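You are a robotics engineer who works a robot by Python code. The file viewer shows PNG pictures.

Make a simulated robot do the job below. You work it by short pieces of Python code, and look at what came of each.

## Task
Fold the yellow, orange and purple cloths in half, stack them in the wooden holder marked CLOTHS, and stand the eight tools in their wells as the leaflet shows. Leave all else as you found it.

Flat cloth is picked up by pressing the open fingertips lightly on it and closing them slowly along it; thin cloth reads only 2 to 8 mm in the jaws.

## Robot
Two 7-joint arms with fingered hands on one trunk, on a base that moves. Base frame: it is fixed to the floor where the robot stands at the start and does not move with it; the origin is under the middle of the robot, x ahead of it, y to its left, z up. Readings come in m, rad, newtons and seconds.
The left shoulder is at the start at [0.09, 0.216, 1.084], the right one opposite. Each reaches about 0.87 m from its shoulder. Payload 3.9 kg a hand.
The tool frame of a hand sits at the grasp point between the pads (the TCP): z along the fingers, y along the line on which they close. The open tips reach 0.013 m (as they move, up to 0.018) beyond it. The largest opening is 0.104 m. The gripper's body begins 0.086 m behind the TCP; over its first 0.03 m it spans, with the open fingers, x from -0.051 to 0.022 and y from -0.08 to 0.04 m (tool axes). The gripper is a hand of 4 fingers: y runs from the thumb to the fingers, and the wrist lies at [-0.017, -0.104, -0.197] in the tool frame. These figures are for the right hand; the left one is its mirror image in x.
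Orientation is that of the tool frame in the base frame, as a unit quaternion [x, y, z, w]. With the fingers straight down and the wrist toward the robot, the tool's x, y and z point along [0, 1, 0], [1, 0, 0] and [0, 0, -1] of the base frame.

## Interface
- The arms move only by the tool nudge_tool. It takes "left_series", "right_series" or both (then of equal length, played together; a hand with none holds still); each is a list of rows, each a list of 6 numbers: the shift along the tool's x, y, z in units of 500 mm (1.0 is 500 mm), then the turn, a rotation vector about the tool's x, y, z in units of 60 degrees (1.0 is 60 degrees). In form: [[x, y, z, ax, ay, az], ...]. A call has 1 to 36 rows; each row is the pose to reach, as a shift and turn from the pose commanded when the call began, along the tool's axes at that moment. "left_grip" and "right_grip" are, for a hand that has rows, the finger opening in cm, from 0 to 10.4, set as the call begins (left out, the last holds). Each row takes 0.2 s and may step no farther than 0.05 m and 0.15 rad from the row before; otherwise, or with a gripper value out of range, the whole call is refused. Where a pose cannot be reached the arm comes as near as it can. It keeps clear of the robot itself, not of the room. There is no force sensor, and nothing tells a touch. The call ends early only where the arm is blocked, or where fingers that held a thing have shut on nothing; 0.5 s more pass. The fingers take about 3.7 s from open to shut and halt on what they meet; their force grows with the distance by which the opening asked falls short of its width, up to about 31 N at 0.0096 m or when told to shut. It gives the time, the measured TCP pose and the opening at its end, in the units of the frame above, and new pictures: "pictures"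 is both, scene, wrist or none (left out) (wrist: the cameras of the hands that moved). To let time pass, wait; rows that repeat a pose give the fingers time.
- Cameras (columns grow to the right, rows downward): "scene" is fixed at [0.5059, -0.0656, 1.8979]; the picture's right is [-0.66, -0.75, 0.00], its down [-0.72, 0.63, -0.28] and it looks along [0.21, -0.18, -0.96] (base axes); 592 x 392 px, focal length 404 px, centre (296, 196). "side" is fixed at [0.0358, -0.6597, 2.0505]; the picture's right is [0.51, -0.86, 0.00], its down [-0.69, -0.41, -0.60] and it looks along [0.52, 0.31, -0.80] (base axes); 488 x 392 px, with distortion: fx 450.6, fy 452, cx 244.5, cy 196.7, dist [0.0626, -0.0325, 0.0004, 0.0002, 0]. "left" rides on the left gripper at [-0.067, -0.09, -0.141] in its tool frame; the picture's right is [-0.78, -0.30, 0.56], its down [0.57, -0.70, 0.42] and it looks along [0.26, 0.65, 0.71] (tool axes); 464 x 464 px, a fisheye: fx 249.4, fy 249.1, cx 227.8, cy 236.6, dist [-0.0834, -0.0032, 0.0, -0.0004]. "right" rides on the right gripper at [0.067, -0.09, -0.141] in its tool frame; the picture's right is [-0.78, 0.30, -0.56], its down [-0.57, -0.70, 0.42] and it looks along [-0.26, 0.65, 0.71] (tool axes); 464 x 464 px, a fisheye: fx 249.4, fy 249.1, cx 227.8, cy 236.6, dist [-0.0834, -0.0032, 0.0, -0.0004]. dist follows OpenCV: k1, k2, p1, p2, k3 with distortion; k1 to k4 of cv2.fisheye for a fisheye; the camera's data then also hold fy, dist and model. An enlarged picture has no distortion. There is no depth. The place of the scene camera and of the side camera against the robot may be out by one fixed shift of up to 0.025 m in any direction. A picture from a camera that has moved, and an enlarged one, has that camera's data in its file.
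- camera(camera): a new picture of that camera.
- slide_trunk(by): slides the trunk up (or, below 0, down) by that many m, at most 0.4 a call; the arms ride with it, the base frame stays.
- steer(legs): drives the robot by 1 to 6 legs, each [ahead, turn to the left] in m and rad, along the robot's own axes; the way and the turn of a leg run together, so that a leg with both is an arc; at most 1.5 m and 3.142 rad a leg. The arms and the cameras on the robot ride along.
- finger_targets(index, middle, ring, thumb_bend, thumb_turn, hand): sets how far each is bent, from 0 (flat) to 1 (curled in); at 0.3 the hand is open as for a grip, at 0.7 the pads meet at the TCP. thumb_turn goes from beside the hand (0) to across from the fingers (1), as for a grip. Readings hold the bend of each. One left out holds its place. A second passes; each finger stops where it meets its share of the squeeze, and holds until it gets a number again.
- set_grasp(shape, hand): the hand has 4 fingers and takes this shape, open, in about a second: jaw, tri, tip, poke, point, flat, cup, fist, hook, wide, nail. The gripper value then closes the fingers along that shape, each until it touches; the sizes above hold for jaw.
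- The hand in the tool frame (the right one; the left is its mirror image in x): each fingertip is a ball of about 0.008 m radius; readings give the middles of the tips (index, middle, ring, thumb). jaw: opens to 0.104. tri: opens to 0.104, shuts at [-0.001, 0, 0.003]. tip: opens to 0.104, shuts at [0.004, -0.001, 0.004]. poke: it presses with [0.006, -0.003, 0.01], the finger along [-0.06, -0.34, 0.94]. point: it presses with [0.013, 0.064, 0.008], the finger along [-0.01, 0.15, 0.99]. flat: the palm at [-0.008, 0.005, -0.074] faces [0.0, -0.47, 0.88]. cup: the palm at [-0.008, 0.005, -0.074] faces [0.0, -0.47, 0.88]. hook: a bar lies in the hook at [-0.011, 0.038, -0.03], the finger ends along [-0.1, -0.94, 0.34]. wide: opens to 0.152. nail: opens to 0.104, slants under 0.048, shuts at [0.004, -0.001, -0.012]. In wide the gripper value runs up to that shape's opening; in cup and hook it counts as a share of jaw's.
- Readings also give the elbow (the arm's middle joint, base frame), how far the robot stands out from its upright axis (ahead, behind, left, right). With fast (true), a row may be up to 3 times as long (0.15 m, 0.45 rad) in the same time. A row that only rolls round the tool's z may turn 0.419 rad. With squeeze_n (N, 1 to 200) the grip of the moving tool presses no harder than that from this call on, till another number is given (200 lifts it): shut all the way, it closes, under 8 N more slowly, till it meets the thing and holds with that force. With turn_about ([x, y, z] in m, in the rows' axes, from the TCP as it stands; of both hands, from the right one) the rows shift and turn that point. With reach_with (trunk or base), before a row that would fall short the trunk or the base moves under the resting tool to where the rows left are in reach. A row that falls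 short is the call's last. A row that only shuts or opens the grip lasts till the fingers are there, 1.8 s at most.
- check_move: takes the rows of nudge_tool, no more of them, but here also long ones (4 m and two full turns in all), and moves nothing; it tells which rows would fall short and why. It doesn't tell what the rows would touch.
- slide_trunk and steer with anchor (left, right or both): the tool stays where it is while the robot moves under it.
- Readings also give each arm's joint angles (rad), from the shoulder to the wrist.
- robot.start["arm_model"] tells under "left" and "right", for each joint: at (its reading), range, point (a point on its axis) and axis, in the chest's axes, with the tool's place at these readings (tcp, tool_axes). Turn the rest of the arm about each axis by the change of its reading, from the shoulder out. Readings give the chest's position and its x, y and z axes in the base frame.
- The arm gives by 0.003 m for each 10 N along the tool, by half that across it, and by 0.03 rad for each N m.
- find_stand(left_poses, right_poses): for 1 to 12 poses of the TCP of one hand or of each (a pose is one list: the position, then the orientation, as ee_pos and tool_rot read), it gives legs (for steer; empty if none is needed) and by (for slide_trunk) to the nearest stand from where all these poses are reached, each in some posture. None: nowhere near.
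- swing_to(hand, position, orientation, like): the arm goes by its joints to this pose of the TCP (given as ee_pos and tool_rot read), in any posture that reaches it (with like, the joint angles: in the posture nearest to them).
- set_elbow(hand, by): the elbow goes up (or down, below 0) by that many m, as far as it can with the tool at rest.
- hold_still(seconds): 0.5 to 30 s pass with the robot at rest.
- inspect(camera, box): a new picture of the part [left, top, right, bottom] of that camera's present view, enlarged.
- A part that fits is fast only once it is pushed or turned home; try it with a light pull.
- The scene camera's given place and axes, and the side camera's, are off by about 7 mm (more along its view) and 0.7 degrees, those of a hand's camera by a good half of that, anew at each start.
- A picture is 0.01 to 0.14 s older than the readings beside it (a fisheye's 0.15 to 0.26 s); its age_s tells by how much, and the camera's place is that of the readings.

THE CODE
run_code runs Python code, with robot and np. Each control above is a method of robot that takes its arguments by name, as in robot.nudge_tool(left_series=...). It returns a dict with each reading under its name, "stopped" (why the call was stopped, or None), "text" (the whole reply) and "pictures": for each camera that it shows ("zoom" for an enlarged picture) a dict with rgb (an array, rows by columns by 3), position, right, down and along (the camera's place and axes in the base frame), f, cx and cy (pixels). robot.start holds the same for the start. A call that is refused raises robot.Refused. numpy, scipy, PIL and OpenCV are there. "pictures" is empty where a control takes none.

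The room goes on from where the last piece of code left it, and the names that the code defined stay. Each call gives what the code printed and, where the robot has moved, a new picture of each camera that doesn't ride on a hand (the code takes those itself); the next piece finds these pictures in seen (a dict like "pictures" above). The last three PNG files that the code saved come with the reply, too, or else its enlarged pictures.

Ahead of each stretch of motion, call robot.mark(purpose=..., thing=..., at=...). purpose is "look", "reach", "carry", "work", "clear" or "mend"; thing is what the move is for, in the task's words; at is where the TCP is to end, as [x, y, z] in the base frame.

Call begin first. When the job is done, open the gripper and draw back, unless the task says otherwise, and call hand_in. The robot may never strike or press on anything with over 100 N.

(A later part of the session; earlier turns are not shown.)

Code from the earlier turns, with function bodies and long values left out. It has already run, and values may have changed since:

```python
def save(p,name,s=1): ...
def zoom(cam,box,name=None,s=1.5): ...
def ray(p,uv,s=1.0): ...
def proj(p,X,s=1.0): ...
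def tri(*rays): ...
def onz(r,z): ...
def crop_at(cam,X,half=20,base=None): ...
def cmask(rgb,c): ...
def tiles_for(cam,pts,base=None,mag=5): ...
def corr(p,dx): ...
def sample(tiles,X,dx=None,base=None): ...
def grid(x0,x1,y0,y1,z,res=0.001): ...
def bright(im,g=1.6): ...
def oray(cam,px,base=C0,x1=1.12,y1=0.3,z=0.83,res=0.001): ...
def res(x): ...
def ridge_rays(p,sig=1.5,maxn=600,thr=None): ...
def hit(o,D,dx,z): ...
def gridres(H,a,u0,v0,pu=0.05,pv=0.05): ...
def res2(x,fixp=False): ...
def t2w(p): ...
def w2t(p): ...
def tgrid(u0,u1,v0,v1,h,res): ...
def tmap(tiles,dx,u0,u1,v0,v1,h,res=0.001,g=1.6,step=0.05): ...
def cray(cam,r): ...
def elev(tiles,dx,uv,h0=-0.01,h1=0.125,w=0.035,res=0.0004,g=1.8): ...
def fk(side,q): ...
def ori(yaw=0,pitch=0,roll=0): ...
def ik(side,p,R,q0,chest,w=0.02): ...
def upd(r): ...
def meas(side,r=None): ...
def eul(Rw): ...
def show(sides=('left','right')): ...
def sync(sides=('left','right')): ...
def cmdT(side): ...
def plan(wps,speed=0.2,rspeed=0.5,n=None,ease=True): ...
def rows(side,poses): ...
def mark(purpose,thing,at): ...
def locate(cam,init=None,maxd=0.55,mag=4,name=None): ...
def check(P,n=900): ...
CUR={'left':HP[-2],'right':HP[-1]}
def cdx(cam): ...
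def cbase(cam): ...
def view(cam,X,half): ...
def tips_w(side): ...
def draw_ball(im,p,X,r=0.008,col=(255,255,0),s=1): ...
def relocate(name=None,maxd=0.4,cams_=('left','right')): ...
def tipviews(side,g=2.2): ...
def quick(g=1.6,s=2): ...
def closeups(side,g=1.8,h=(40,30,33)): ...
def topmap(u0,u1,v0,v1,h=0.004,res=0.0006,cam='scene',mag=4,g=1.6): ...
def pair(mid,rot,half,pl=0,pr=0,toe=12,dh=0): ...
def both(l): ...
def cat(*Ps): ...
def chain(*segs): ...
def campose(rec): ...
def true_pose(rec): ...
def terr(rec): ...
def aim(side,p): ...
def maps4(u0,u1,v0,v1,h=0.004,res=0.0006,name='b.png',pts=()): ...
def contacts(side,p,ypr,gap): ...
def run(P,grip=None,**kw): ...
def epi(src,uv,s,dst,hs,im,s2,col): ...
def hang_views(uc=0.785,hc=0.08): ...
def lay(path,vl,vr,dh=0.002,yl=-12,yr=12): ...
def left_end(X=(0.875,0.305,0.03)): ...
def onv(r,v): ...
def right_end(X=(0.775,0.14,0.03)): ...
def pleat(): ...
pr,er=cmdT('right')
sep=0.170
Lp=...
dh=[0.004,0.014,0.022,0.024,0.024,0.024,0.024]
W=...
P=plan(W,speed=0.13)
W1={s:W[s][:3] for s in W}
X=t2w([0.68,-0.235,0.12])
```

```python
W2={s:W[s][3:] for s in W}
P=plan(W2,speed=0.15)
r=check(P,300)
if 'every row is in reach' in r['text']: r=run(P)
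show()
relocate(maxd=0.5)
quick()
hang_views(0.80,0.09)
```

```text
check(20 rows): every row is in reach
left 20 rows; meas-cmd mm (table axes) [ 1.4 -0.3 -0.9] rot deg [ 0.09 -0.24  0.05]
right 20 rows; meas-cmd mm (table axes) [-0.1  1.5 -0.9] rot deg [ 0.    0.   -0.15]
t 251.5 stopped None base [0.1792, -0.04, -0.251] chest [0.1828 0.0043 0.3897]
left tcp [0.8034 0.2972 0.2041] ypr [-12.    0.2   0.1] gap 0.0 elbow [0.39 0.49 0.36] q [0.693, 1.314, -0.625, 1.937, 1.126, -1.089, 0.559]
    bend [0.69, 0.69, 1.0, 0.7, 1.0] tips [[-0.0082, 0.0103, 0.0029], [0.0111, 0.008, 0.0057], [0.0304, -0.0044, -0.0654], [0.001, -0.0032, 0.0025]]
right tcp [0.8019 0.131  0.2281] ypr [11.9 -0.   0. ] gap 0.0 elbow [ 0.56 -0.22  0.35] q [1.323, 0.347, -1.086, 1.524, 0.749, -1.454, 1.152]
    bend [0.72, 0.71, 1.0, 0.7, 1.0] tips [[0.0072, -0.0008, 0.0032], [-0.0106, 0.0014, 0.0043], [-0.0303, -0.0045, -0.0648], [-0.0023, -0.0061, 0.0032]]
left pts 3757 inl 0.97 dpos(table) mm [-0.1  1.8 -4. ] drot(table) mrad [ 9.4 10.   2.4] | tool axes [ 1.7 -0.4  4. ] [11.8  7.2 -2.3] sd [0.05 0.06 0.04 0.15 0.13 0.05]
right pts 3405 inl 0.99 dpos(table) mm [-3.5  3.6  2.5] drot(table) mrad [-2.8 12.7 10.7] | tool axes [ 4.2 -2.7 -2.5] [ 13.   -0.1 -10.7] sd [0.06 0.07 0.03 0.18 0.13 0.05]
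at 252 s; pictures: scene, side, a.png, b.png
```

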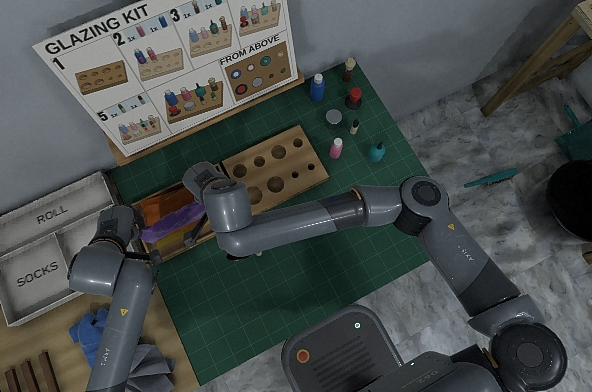

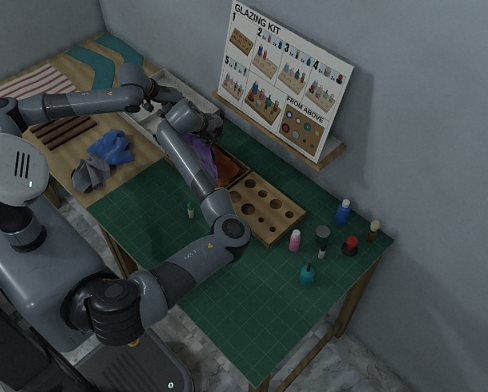

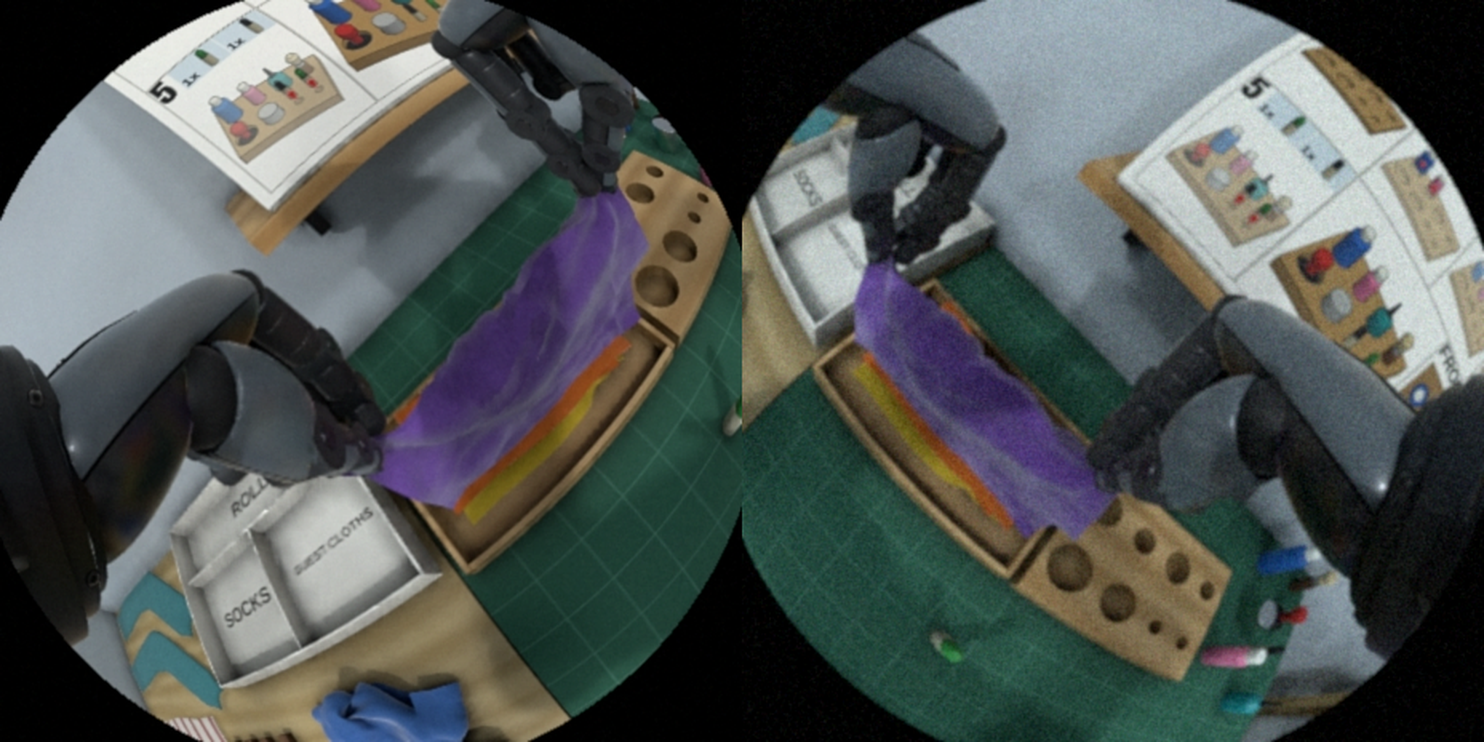

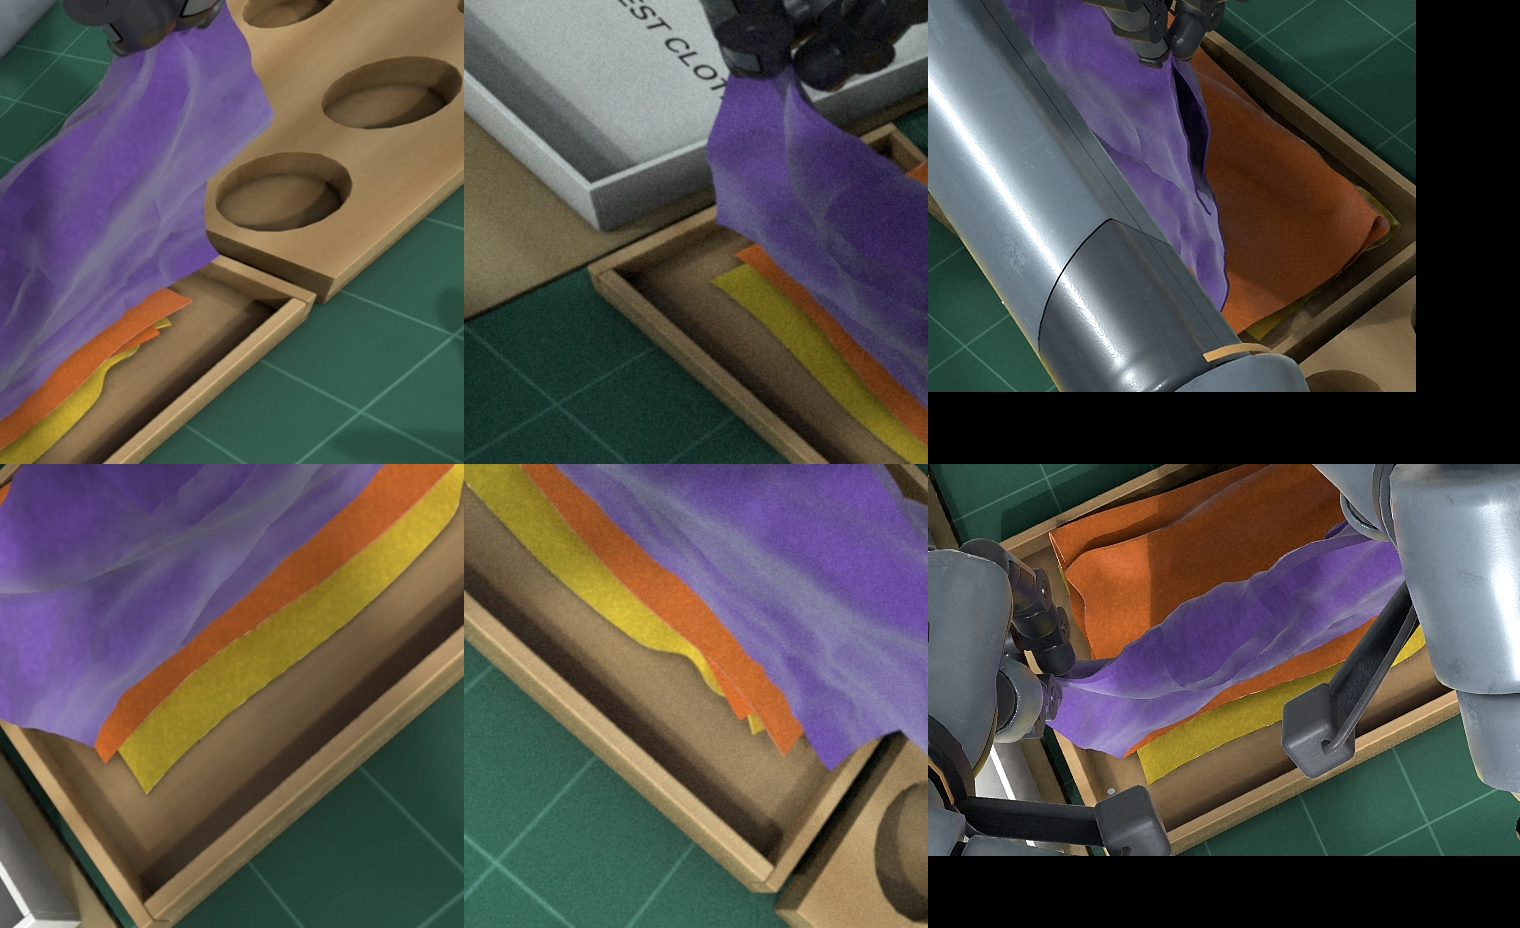

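```python
qa=view('right',t2w([0.79,0.11,0.13]),40);qb=view('left',t2w([0.80,0.32,0.09]),45);qc=view('scene',t2w([0.80,0.32,0.10]),18);qd=view('right',t2w([0.80,0.31,0.08]),28)
for nm,rs in {'A':[(Q_left,(272,117)),(Q_side,(1210-928,214))],'B':[(Q_left,(217,257)),(Q_side,(1224-928,308)),(Q2_right,(831-464,770-464))],'C':[(Q_right,(716-464,222)),(Q2_left,(93,747-464)),(Q2_scene,(1122-928,757-464))]}.items():
    X,e=tri(*[ray(q,uv) for q,uv in rs]);print(nm,np.round(w2t(X),4),np.round(e,4))
for s in ('left','right'): print(s,np.round(w2t(true_pose(CUR[s])[0]),4))
save(np.hstack([bright(q['rgb'],2.0) for q in(qa,qb,qd)]),'a.png');save(bright(qc['rgb'],2.0),'b.png',1.5)
```

```text
A [0.7898 0.0905 0.1439] [0.0006 0.0006]
B [0.7975 0.0974 0.0597] [0.0014 0.0018 0.0009]
C [0.7917 0.3046 0.0982] [0.0002 0.0006 0.0006]
left [0.8043 0.2968 0.2032]
right [0.8028 0.1296 0.2234]
at 252 s; pictures: a.png, b.png
```

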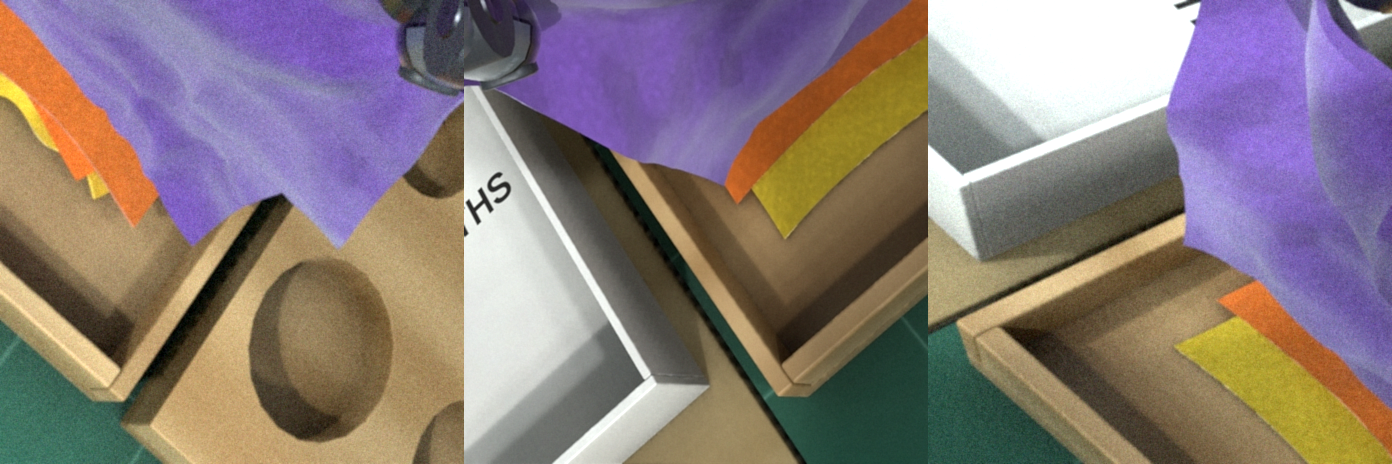

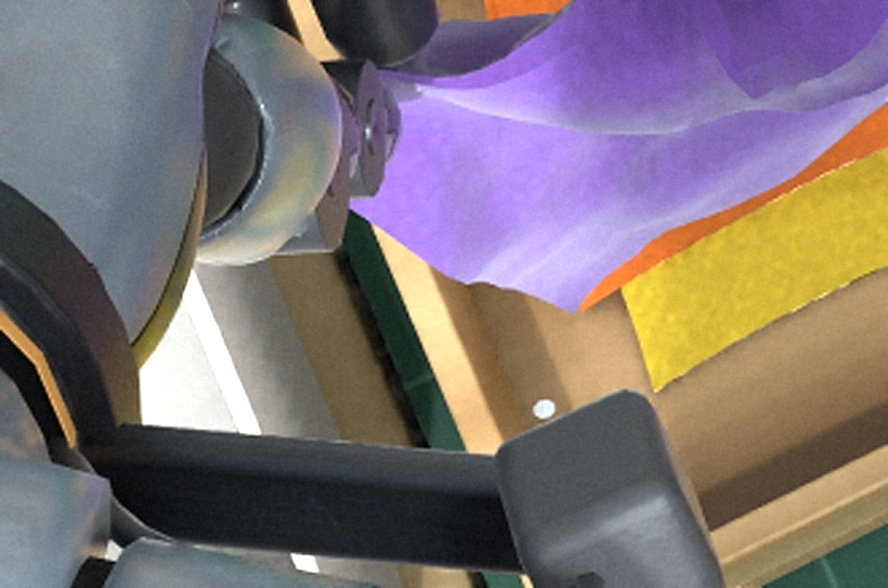

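```python
mark('work','purple cloth',(0.816,0.302,0.125))
def two(Lp,Rp,vc=0.2165,D=0.1675):
    W={'left':[],'right':[]}
    for (ul,hl),(ur,hr) in zip(Lp,Rp):
        dv=np.sqrt(D**2-(ul-ur)**2-(hl-hr)**2)
        W['left'].append(((ul-0.001,vc+dv/2+0.0005,hl+0.0015),(-12,0,0)));W['right'].append(((ur-0.0005,vc-dv/2+0.0005,hr+0.0052),(12,0,0)))
    return W
W=two([(0.800,0.162),(0.816,0.145),(0.829,0.135),(0.824,0.130),(0.816,0.124)],[(0.800,0.185),(0.830,0.156),(0.866,0.124),(0.848,0.115),(0.827,0.105)],D=0.168)
P=plan(W,speed=0.06)
r=check(P,300)
if 'every row is in reach' in r['text']: r=run(P)
show()
relocate(maxd=0.45)
hang_views(0.815,0.04)
maps4(0.74,0.96,0.05,0.37,h=0.022,res=0.0005,name='c.png')
```

```text
check(19 rows): every row is in reach
left 19 rows; meas-cmd mm (table axes) [ 0.8 -0.2 -1.2] rot deg [ 0.09 -0.24  0.05]
right 19 rows; meas-cmd mm (table axes) [ 0.4  1.2 -1. ] rot deg [ 0.    0.   -0.15]
t 256.2 stopped None base [0.1792, -0.04, -0.251] chest [0.1829 0.0045 0.3895]
left tcp [0.8158 0.3001 0.1243] ypr [-12.    0.2   0.1] gap 0.0 elbow [0.39 0.48 0.32] q [0.63, 1.218, -0.726, 1.836, 0.986, -0.956, 0.557]
    bend [0.69, 0.69, 1.0, 0.7, 1.0] tips [[-0.0082, 0.0103, 0.0029], [0.0111, 0.008, 0.0057], [0.0304, -0.0044, -0.0654], [0.001, -0.0032, 0.0025]]
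right tcp [0.8269 0.1349 0.1092] ypr [11.9 -0.   0. ] gap 0.0 elbow [ 0.55 -0.2   0.3 ] q [1.211, 0.264, -1.237, 1.316, 0.63, -1.211, 1.176]
    bend [0.72, 0.71, 1.0, 0.7, 1.0] tips [[0.0072, -0.0008, 0.0032], [-0.0106, 0.0014, 0.0043], [-0.0303, -0.0045, -0.0648], [-0.0023, -0.0061, 0.0032]]
left pts 3407 inl 0.99 dpos(table) mm [-0.5  1.9 -4.4] drot(table) mrad [10.8 10.1  1.6] | tool axes [ 1.8 -0.9  4.4] [12.2  8.5 -1.5] sd [0.04 0.04 0.04 0.15 0.12 0.06]
right pts 4007 inl 0.99 dpos(table) mm [-4.7  4.1  2.7] drot(table) mrad [-3.  12.6 11.6] | tool axes [ 5.  -3.7 -2.7] [ 12.9  -0.3 -11.6] sd [0.03 0.03 0.02 0.1  0.1  0.05]
at 257 s; pictures: scene, side, b.png, c.png
```

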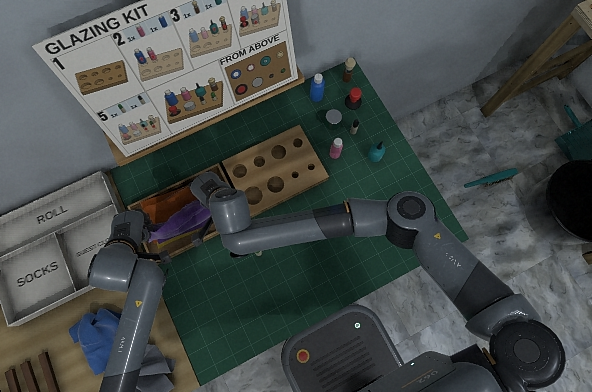

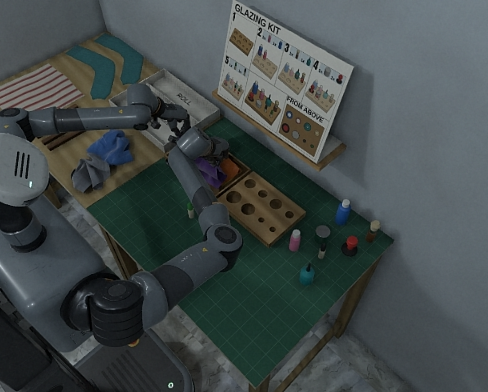

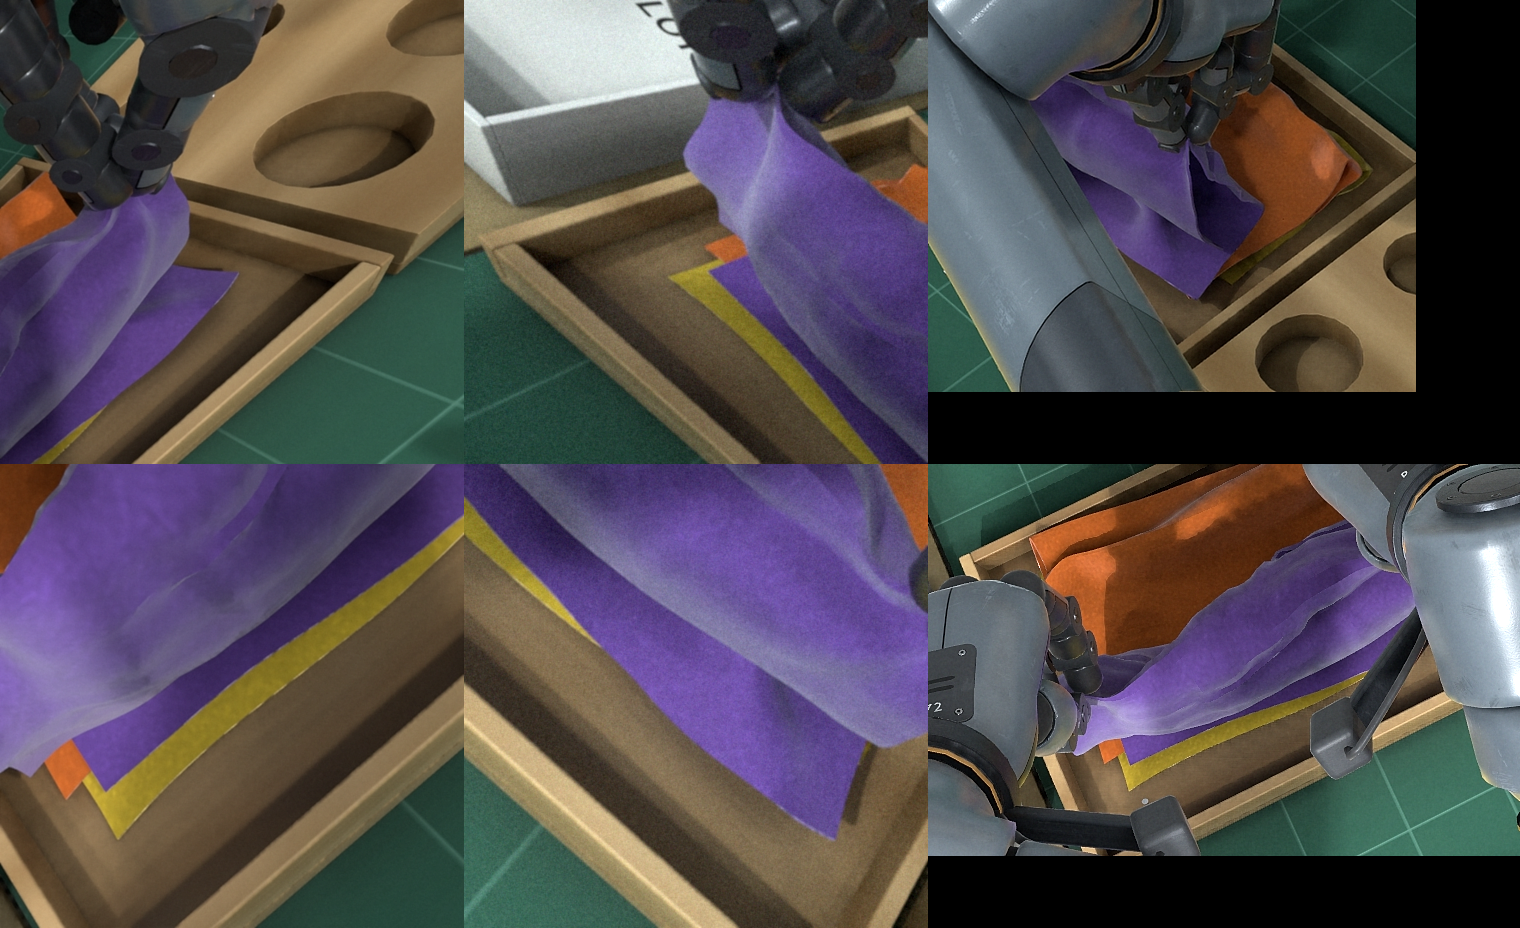

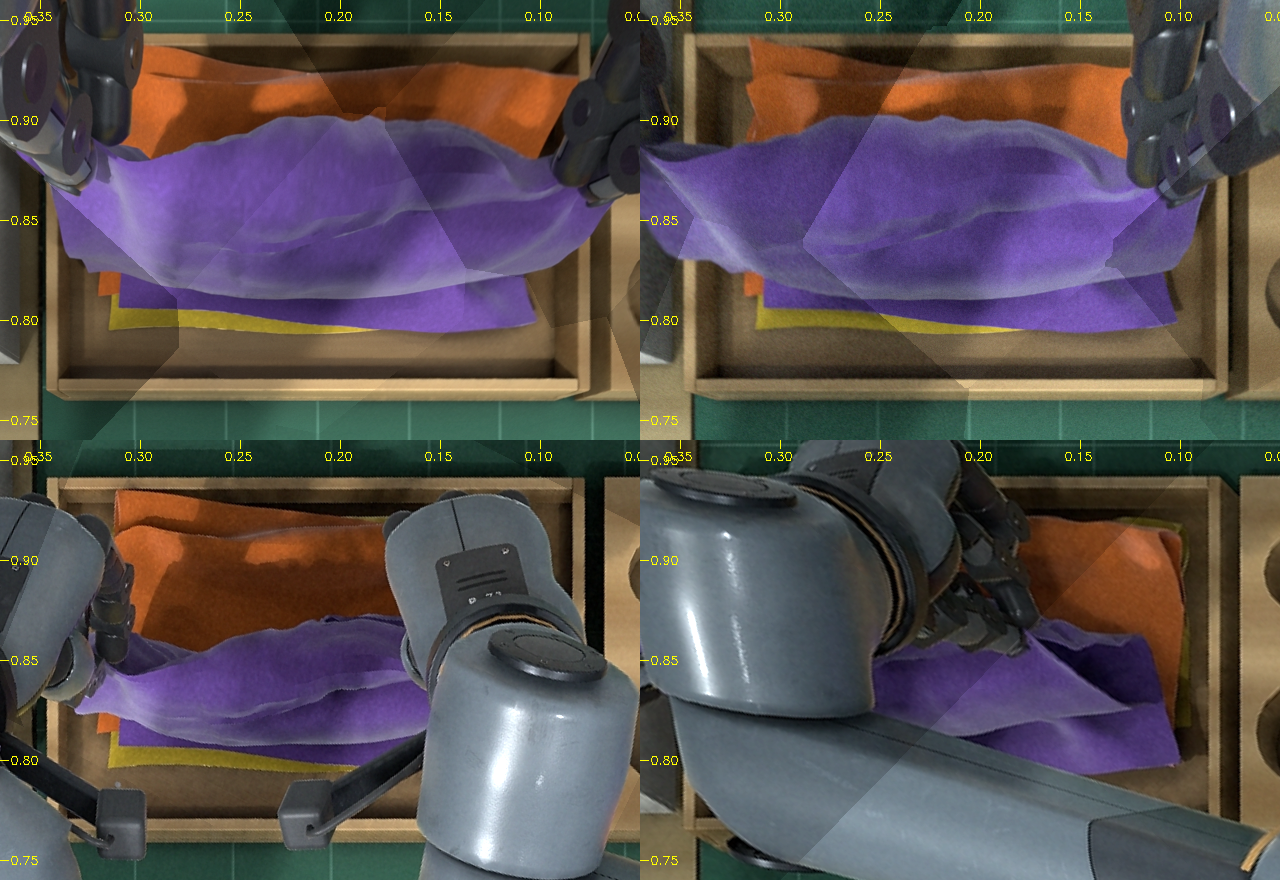

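```python
show()
```

```text
t 256.2 stopped None base [0.1792, -0.04, -0.251] chest [0.1829 0.0045 0.3895]
left tcp [0.8158 0.3001 0.1243] ypr [-12.    0.2   0.1] gap 0.0 elbow [0.39 0.48 0.32] q [0.63, 1.218, -0.726, 1.836, 0.986, -0.956, 0.557]
    bend [0.69, 0.69, 1.0, 0.7, 1.0] tips [[-0.0082, 0.0103, 0.0029], [0.0111, 0.008, 0.0057], [0.0304, -0.0044, -0.0654], [0.001, -0.0032, 0.0025]]
right tcp [0.8269 0.1349 0.1092] ypr [11.9 -0.   0. ] gap 0.0 elbow [ 0.55 -0.2   0.3 ] q [1.211, 0.264, -1.237, 1.316, 0.63, -1.211, 1.176]
    bend [0.72, 0.71, 1.0, 0.7, 1.0] tips [[0.0072, -0.0008, 0.0032], [-0.0106, 0.0014, 0.0043], [-0.0303, -0.0045, -0.0648], [-0.0023, -0.0061, 0.0032]]
at 257 s; pictures: none, as the robot has not moved
```

```python
relocate(maxd=0.45)
for s in('left','right'): print(s,w2t(true_pose(CUR[s])[0]),cmdT(s))
hang_views(0.81,0.06)
maps4(0.74,0.96,0.05,0.37,h=0.02,name='c.png')
quick()
```

```text
left pts 3422 inl 0.98 dpos(table) mm [-0.6  2.  -4.4] drot(table) mrad [11.  10.2  1.6] | tool axes [ 1.8 -1.   4.4] [12.3  8.6 -1.5] sd [0.04 0.04 0.04 0.15 0.12 0.06]
right pts 3984 inl 0.99 dpos(table) mm [-4.7  4.1  2.7] drot(table) mrad [-2.9 12.6 11.6] | tool axes [ 5.  -3.7 -2.7] [ 12.9  -0.3 -11.6] sd [0.04 0.03 0.03 0.11 0.11 0.05]
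left [0.8163 0.2999 0.1234] (array([0.815 , 0.3003, 0.1255]), array([-12.,  -0.,   0.]))
right [0.8259 0.1343 0.1052] (array([0.8265, 0.1337, 0.1102]), array([12., -0.,  0.]))
at 257 s; pictures: b.png, c.png, a.png
```

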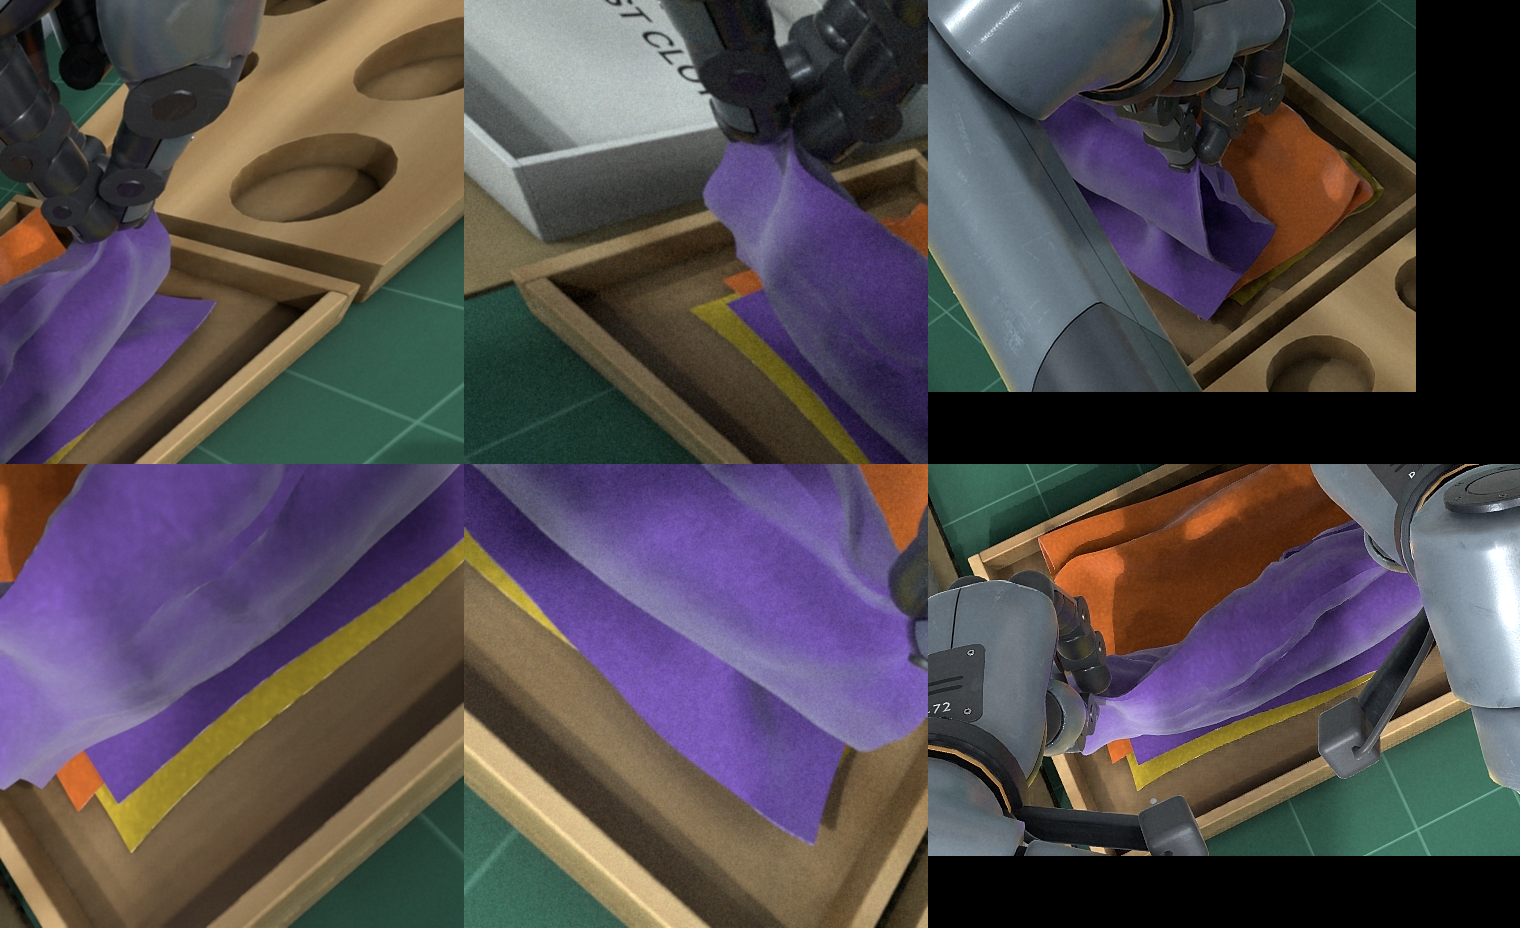

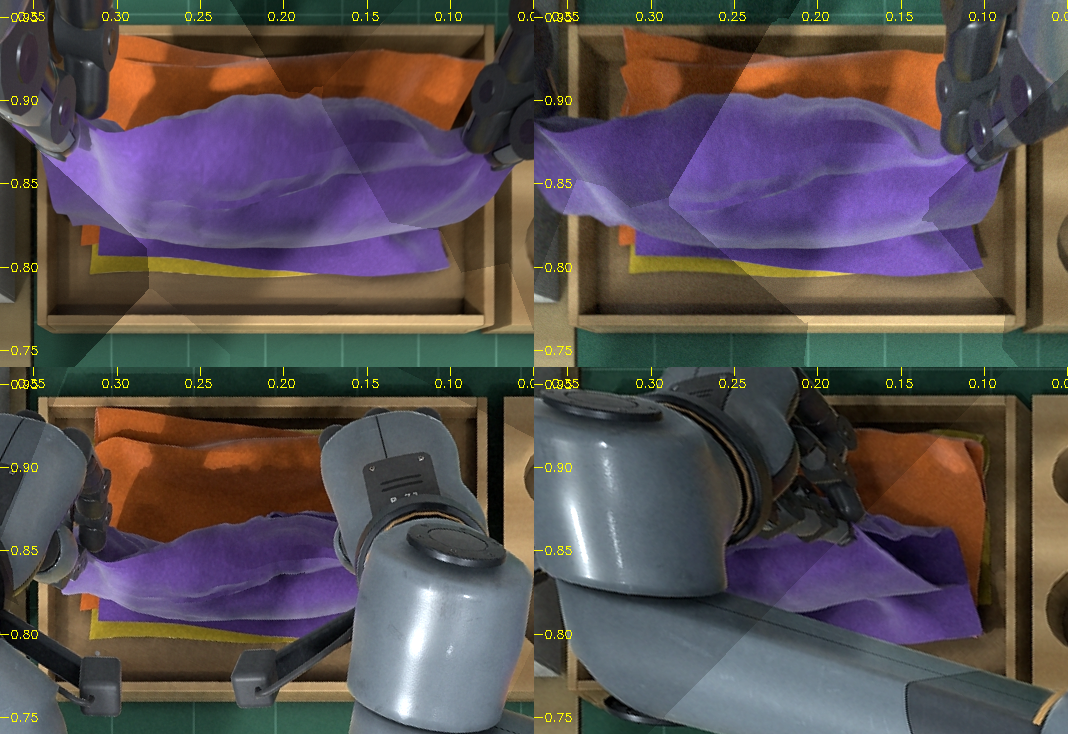

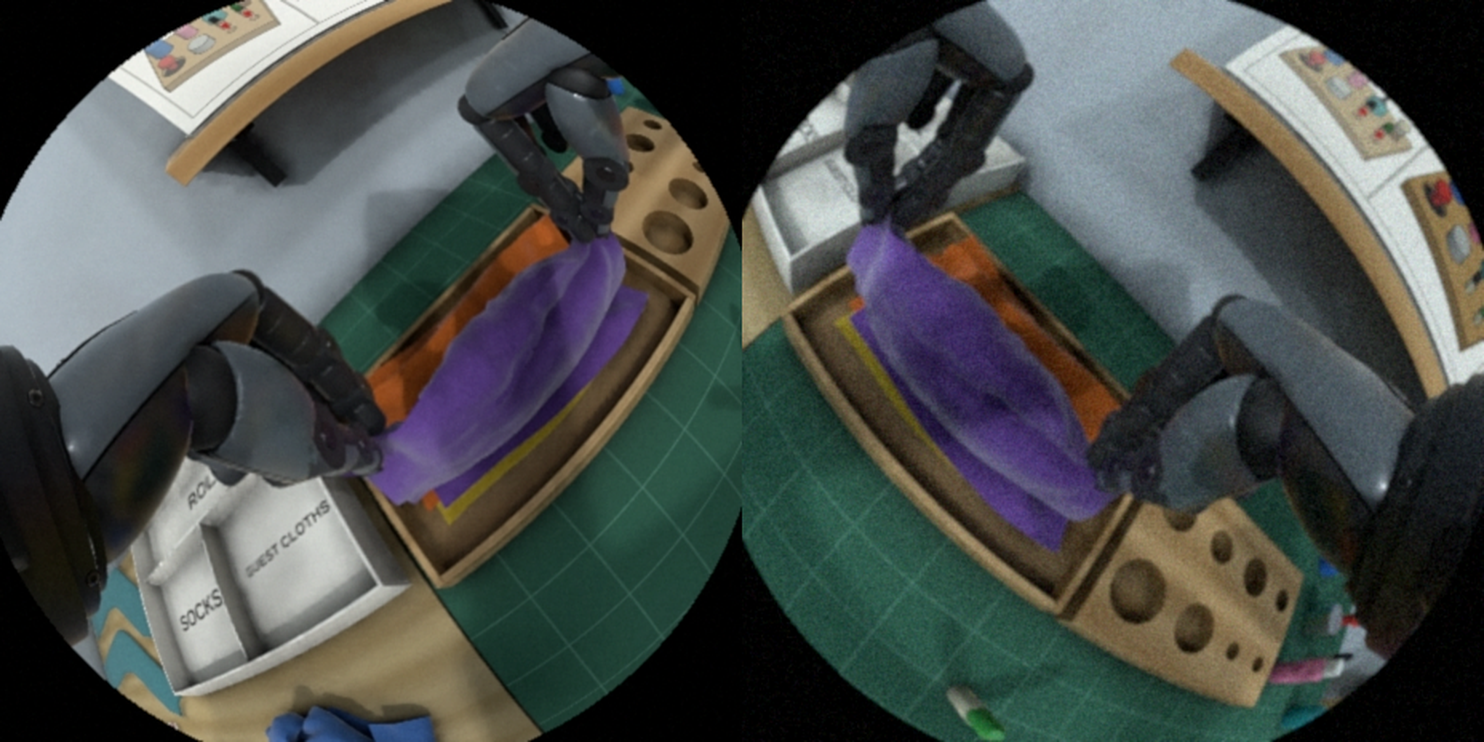

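```python
mark('work','purple cloth',(0.812,0.13,0.10))
W=two([(0.811,0.126),(0.809,0.122),(0.813,0.117)],[(0.817,0.109),(0.810,0.106),(0.812,0.100)],vc=0.2135,D=0.167)
P=plan(W,speed=0.04)
r=run(P)
relocate(maxd=0.45)
for s in('left','right'): print(s,w2t(true_pose(CUR[s])[0]),cmdT(s))
hang_views(0.81,0.06)
maps4(0.74,0.96,0.05,0.37,h=0.02,name='c.png')
```

```text
left 4 rows; meas-cmd mm (table axes) [ 0.3 -0.2 -1.5] rot deg [ 0.09 -0.24  0.05]
right 4 rows; meas-cmd mm (table axes) [ 0.1  1.  -1.2] rot deg [ 0.    0.   -0.15]
left pts 4087 inl 0.98 dpos(table) mm [-0.1  1.9 -4.8] drot(table) mrad [11.2 10.9  1.4] | tool axes [ 1.8 -0.5  4.8] [13.   8.7 -1.4] sd [0.03 0.04 0.03 0.13 0.11 0.06]
right pts 4077 inl 0.99 dpos(table) mm [-4.8  4.1  3.1] drot(table) mrad [-2.2 12.6 11.6] | tool axes [ 5.  -3.9 -3.1] [ 12.8   0.4 -11.6] sd [0.03 0.03 0.03 0.11 0.09 0.05]
left [0.8128 0.2967 0.1159] (array([0.812 , 0.2971, 0.1185]), array([-12.,  -0.,   0.]))
right [0.8108 0.1311 0.1003] (array([0.8115, 0.1309, 0.1052]), array([12., -0.,  0.]))
at 258 s; pictures: scene, side, b.png, c.png
```

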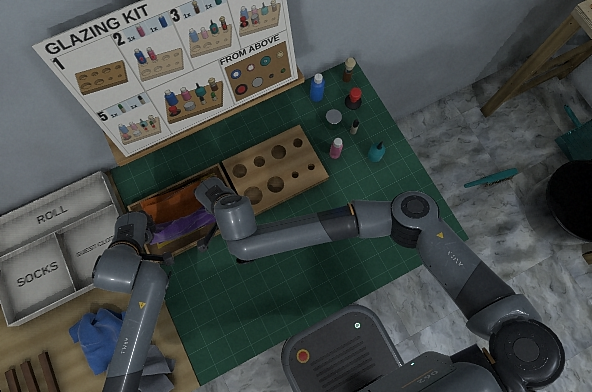

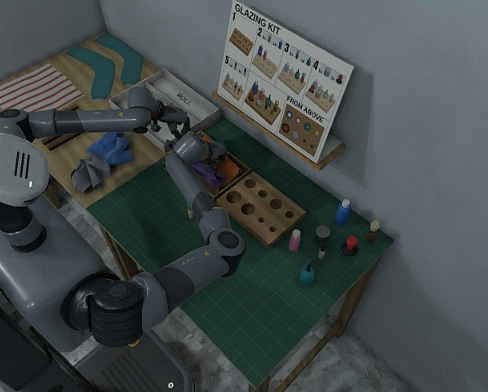

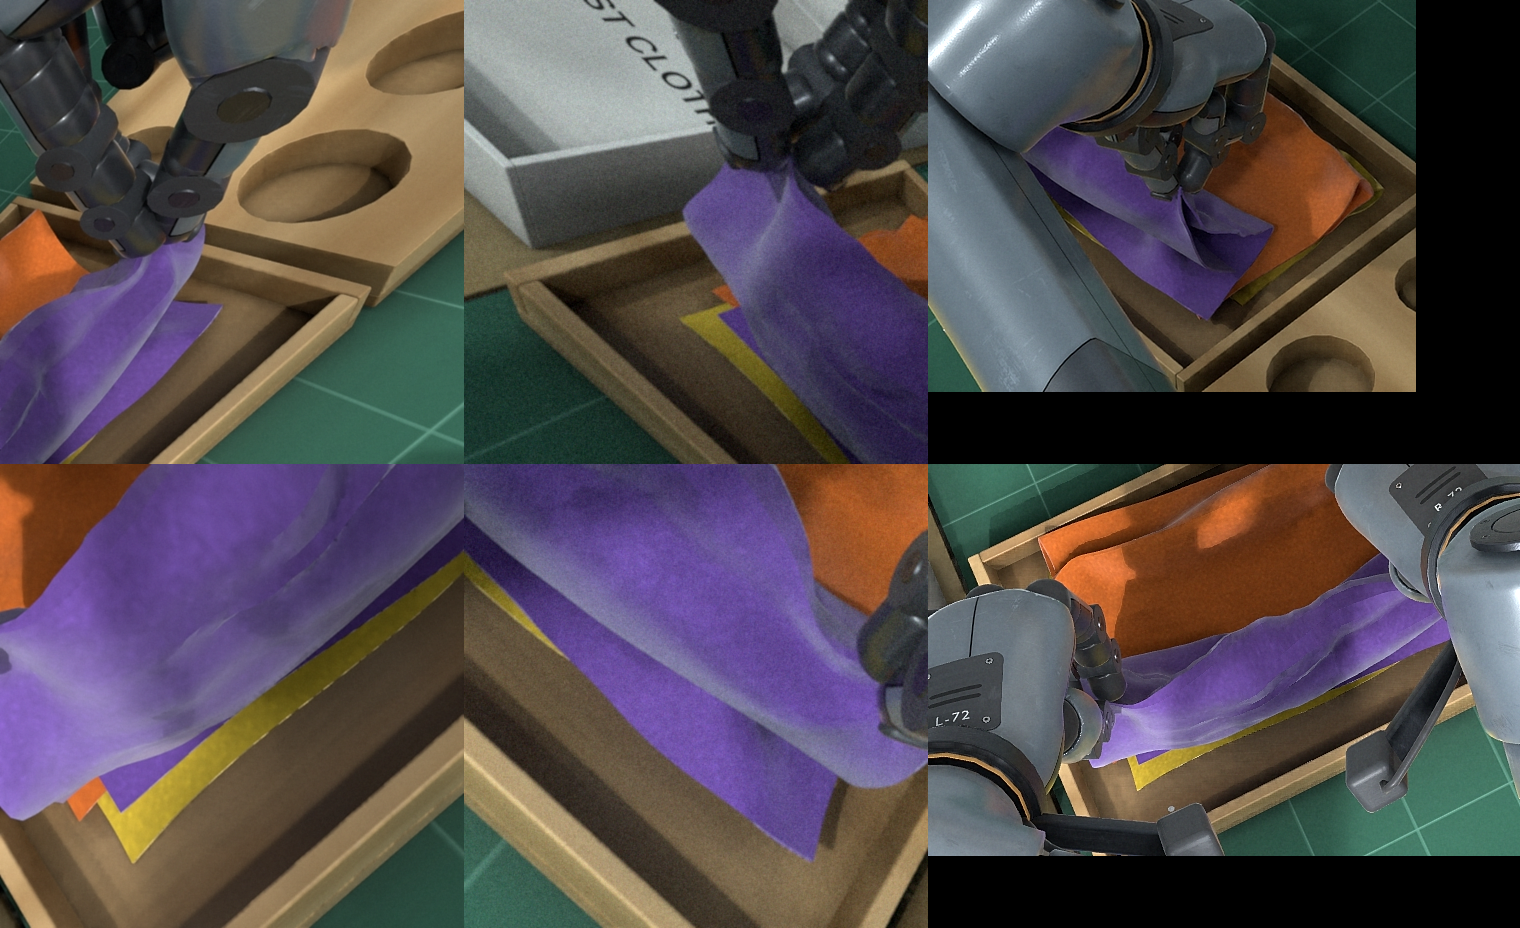

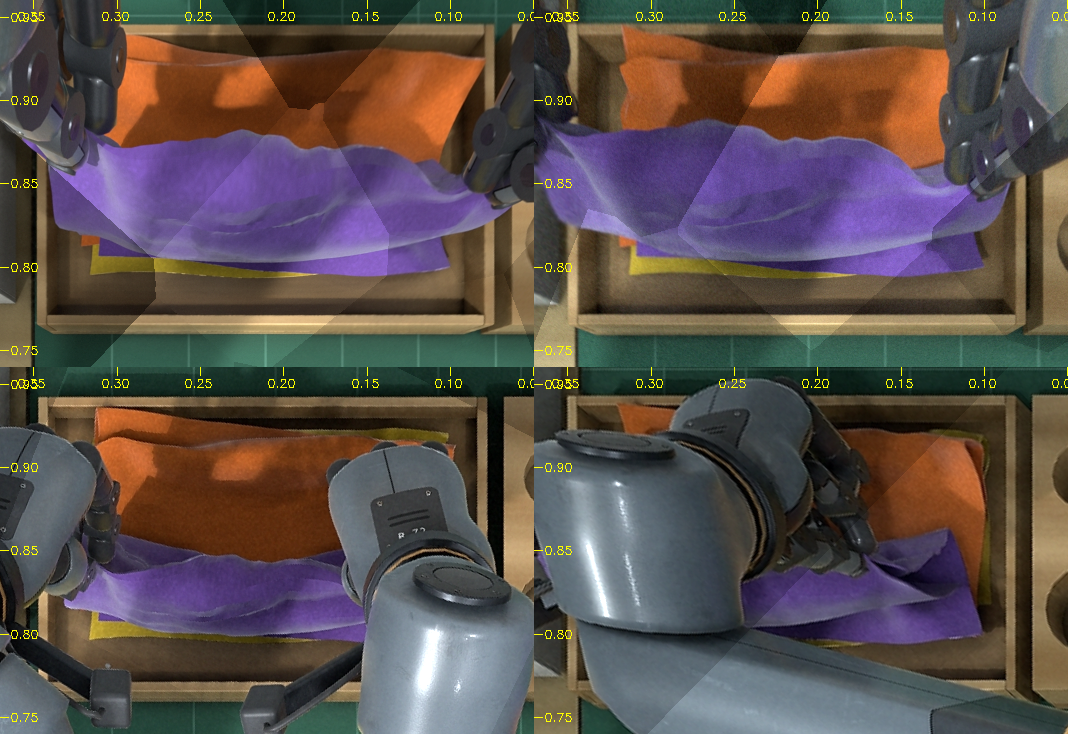

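```python
q1=view('side',t2w([0.82,0.14,0.04]),20);q2=view('right',t2w([0.81,0.31,0.05]),42);q3=view('left',t2w([0.815,0.13,0.04]),42)
ims=[np.pad(bright(q['rgb'],1.7),((0,464-q['rgb'].shape[0]),(0,0),(0,0))) for q in(q1,q2,q3)]
save(np.hstack(ims),'a.png',1.35)
```

```text
at 258 s; pictures: a.png
```

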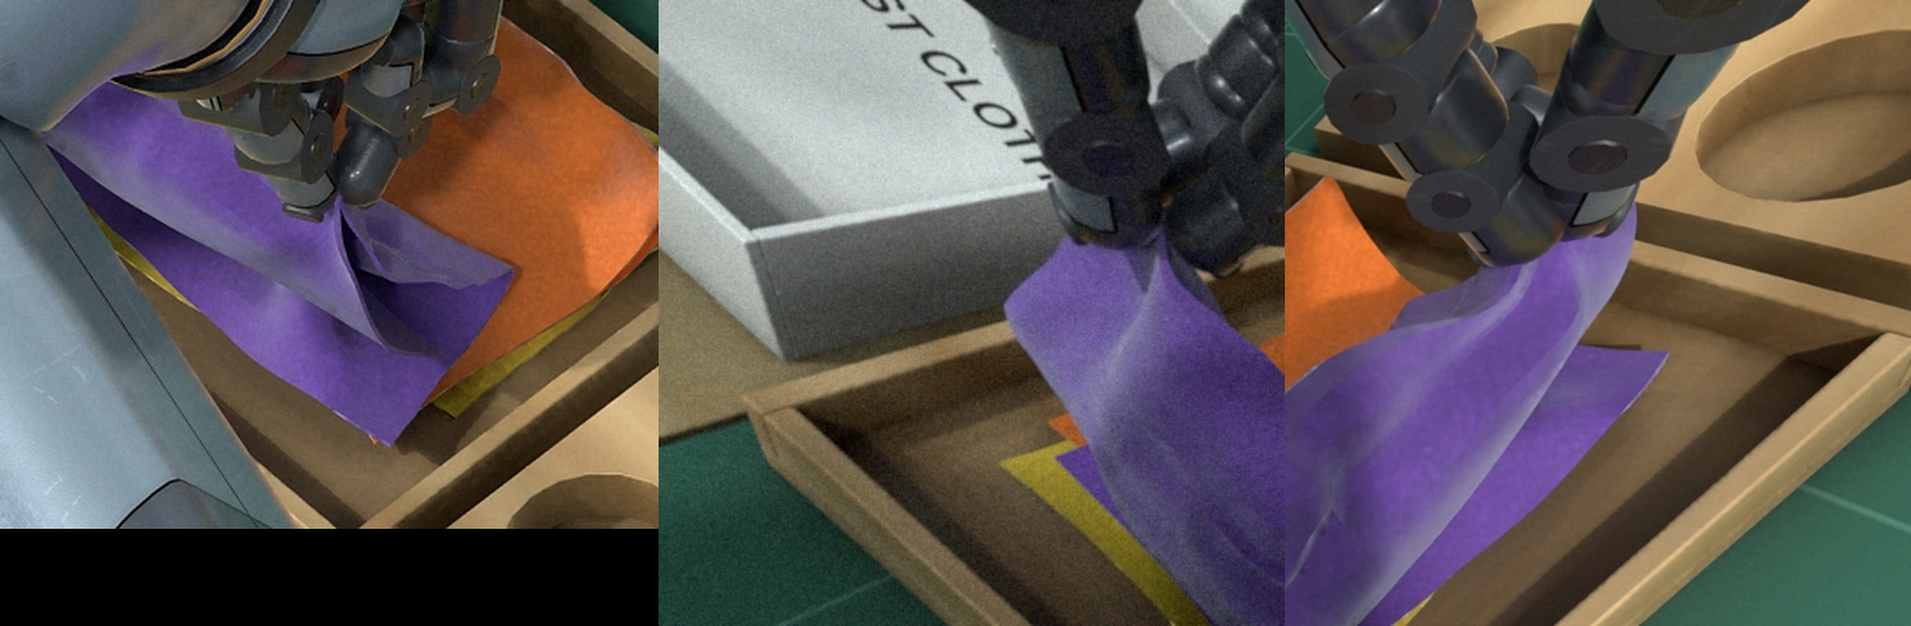

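```python
W=two([(0.808,0.130)],[(0.804,0.115)],vc=0.2135,D=0.167)
P=plan(W,n=3)
r=run(P)
relocate(maxd=0.45)
for s in('left','right'): print(s,w2t(true_pose(CUR[s])[0]),cmdT(s))
hang_views(0.81,0.06)
maps4(0.74,0.96,0.05,0.37,h=0.02,name='c.png')
q1=view('side',t2w([0.82,0.14,0.04]),20);q2=view('right',t2w([0.81,0.31,0.05]),42);q3=view('left',t2w([0.815,0.13,0.04]),42)
ims=[np.pad(bright(q['rgb'],1.7),((0,464-q['rgb'].shape[0]),(0,0),(0,0))) for q in(q1,q2,q3)]
save(np.hstack(ims),'a.png',1.35)
```

```text
left 3 rows; meas-cmd mm (table axes) [ 0.7 -0.  -0.6] rot deg [ 0.09 -0.24  0.05]
right 3 rows; meas-cmd mm (table axes) [-0.   1.5 -1. ] rot deg [ 0.    0.   -0.15]
left pts 3669 inl 0.98 dpos(table) mm [-0.5  1.7 -4.4] drot(table) mrad [11.2 10.1  1.5] | tool axes [ 1.5 -0.8  4.4] [12.2  8.8 -1.4] sd [0.04 0.04 0.03 0.13 0.11 0.06]
right pts 4383 inl 0.99 dpos(table) mm [-4.5  3.9  3. ] drot(table) mrad [-2.6 12.3 11.1] | tool axes [ 4.8 -3.6 -3. ] [ 12.6  -0.  -11.1] sd [0.03 0.03 0.03 0.11 0.09 0.04]
left [0.8083 0.2968 0.1297] (array([0.807 , 0.2971, 0.1315]), array([-12.,  -0.,   0.]))
right [0.8028 0.1313 0.115 ] (array([0.8035, 0.1309, 0.1202]), array([12., -0.,  0.]))
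at 260 s; pictures: scene, side, b.png, c.png, a.png
```

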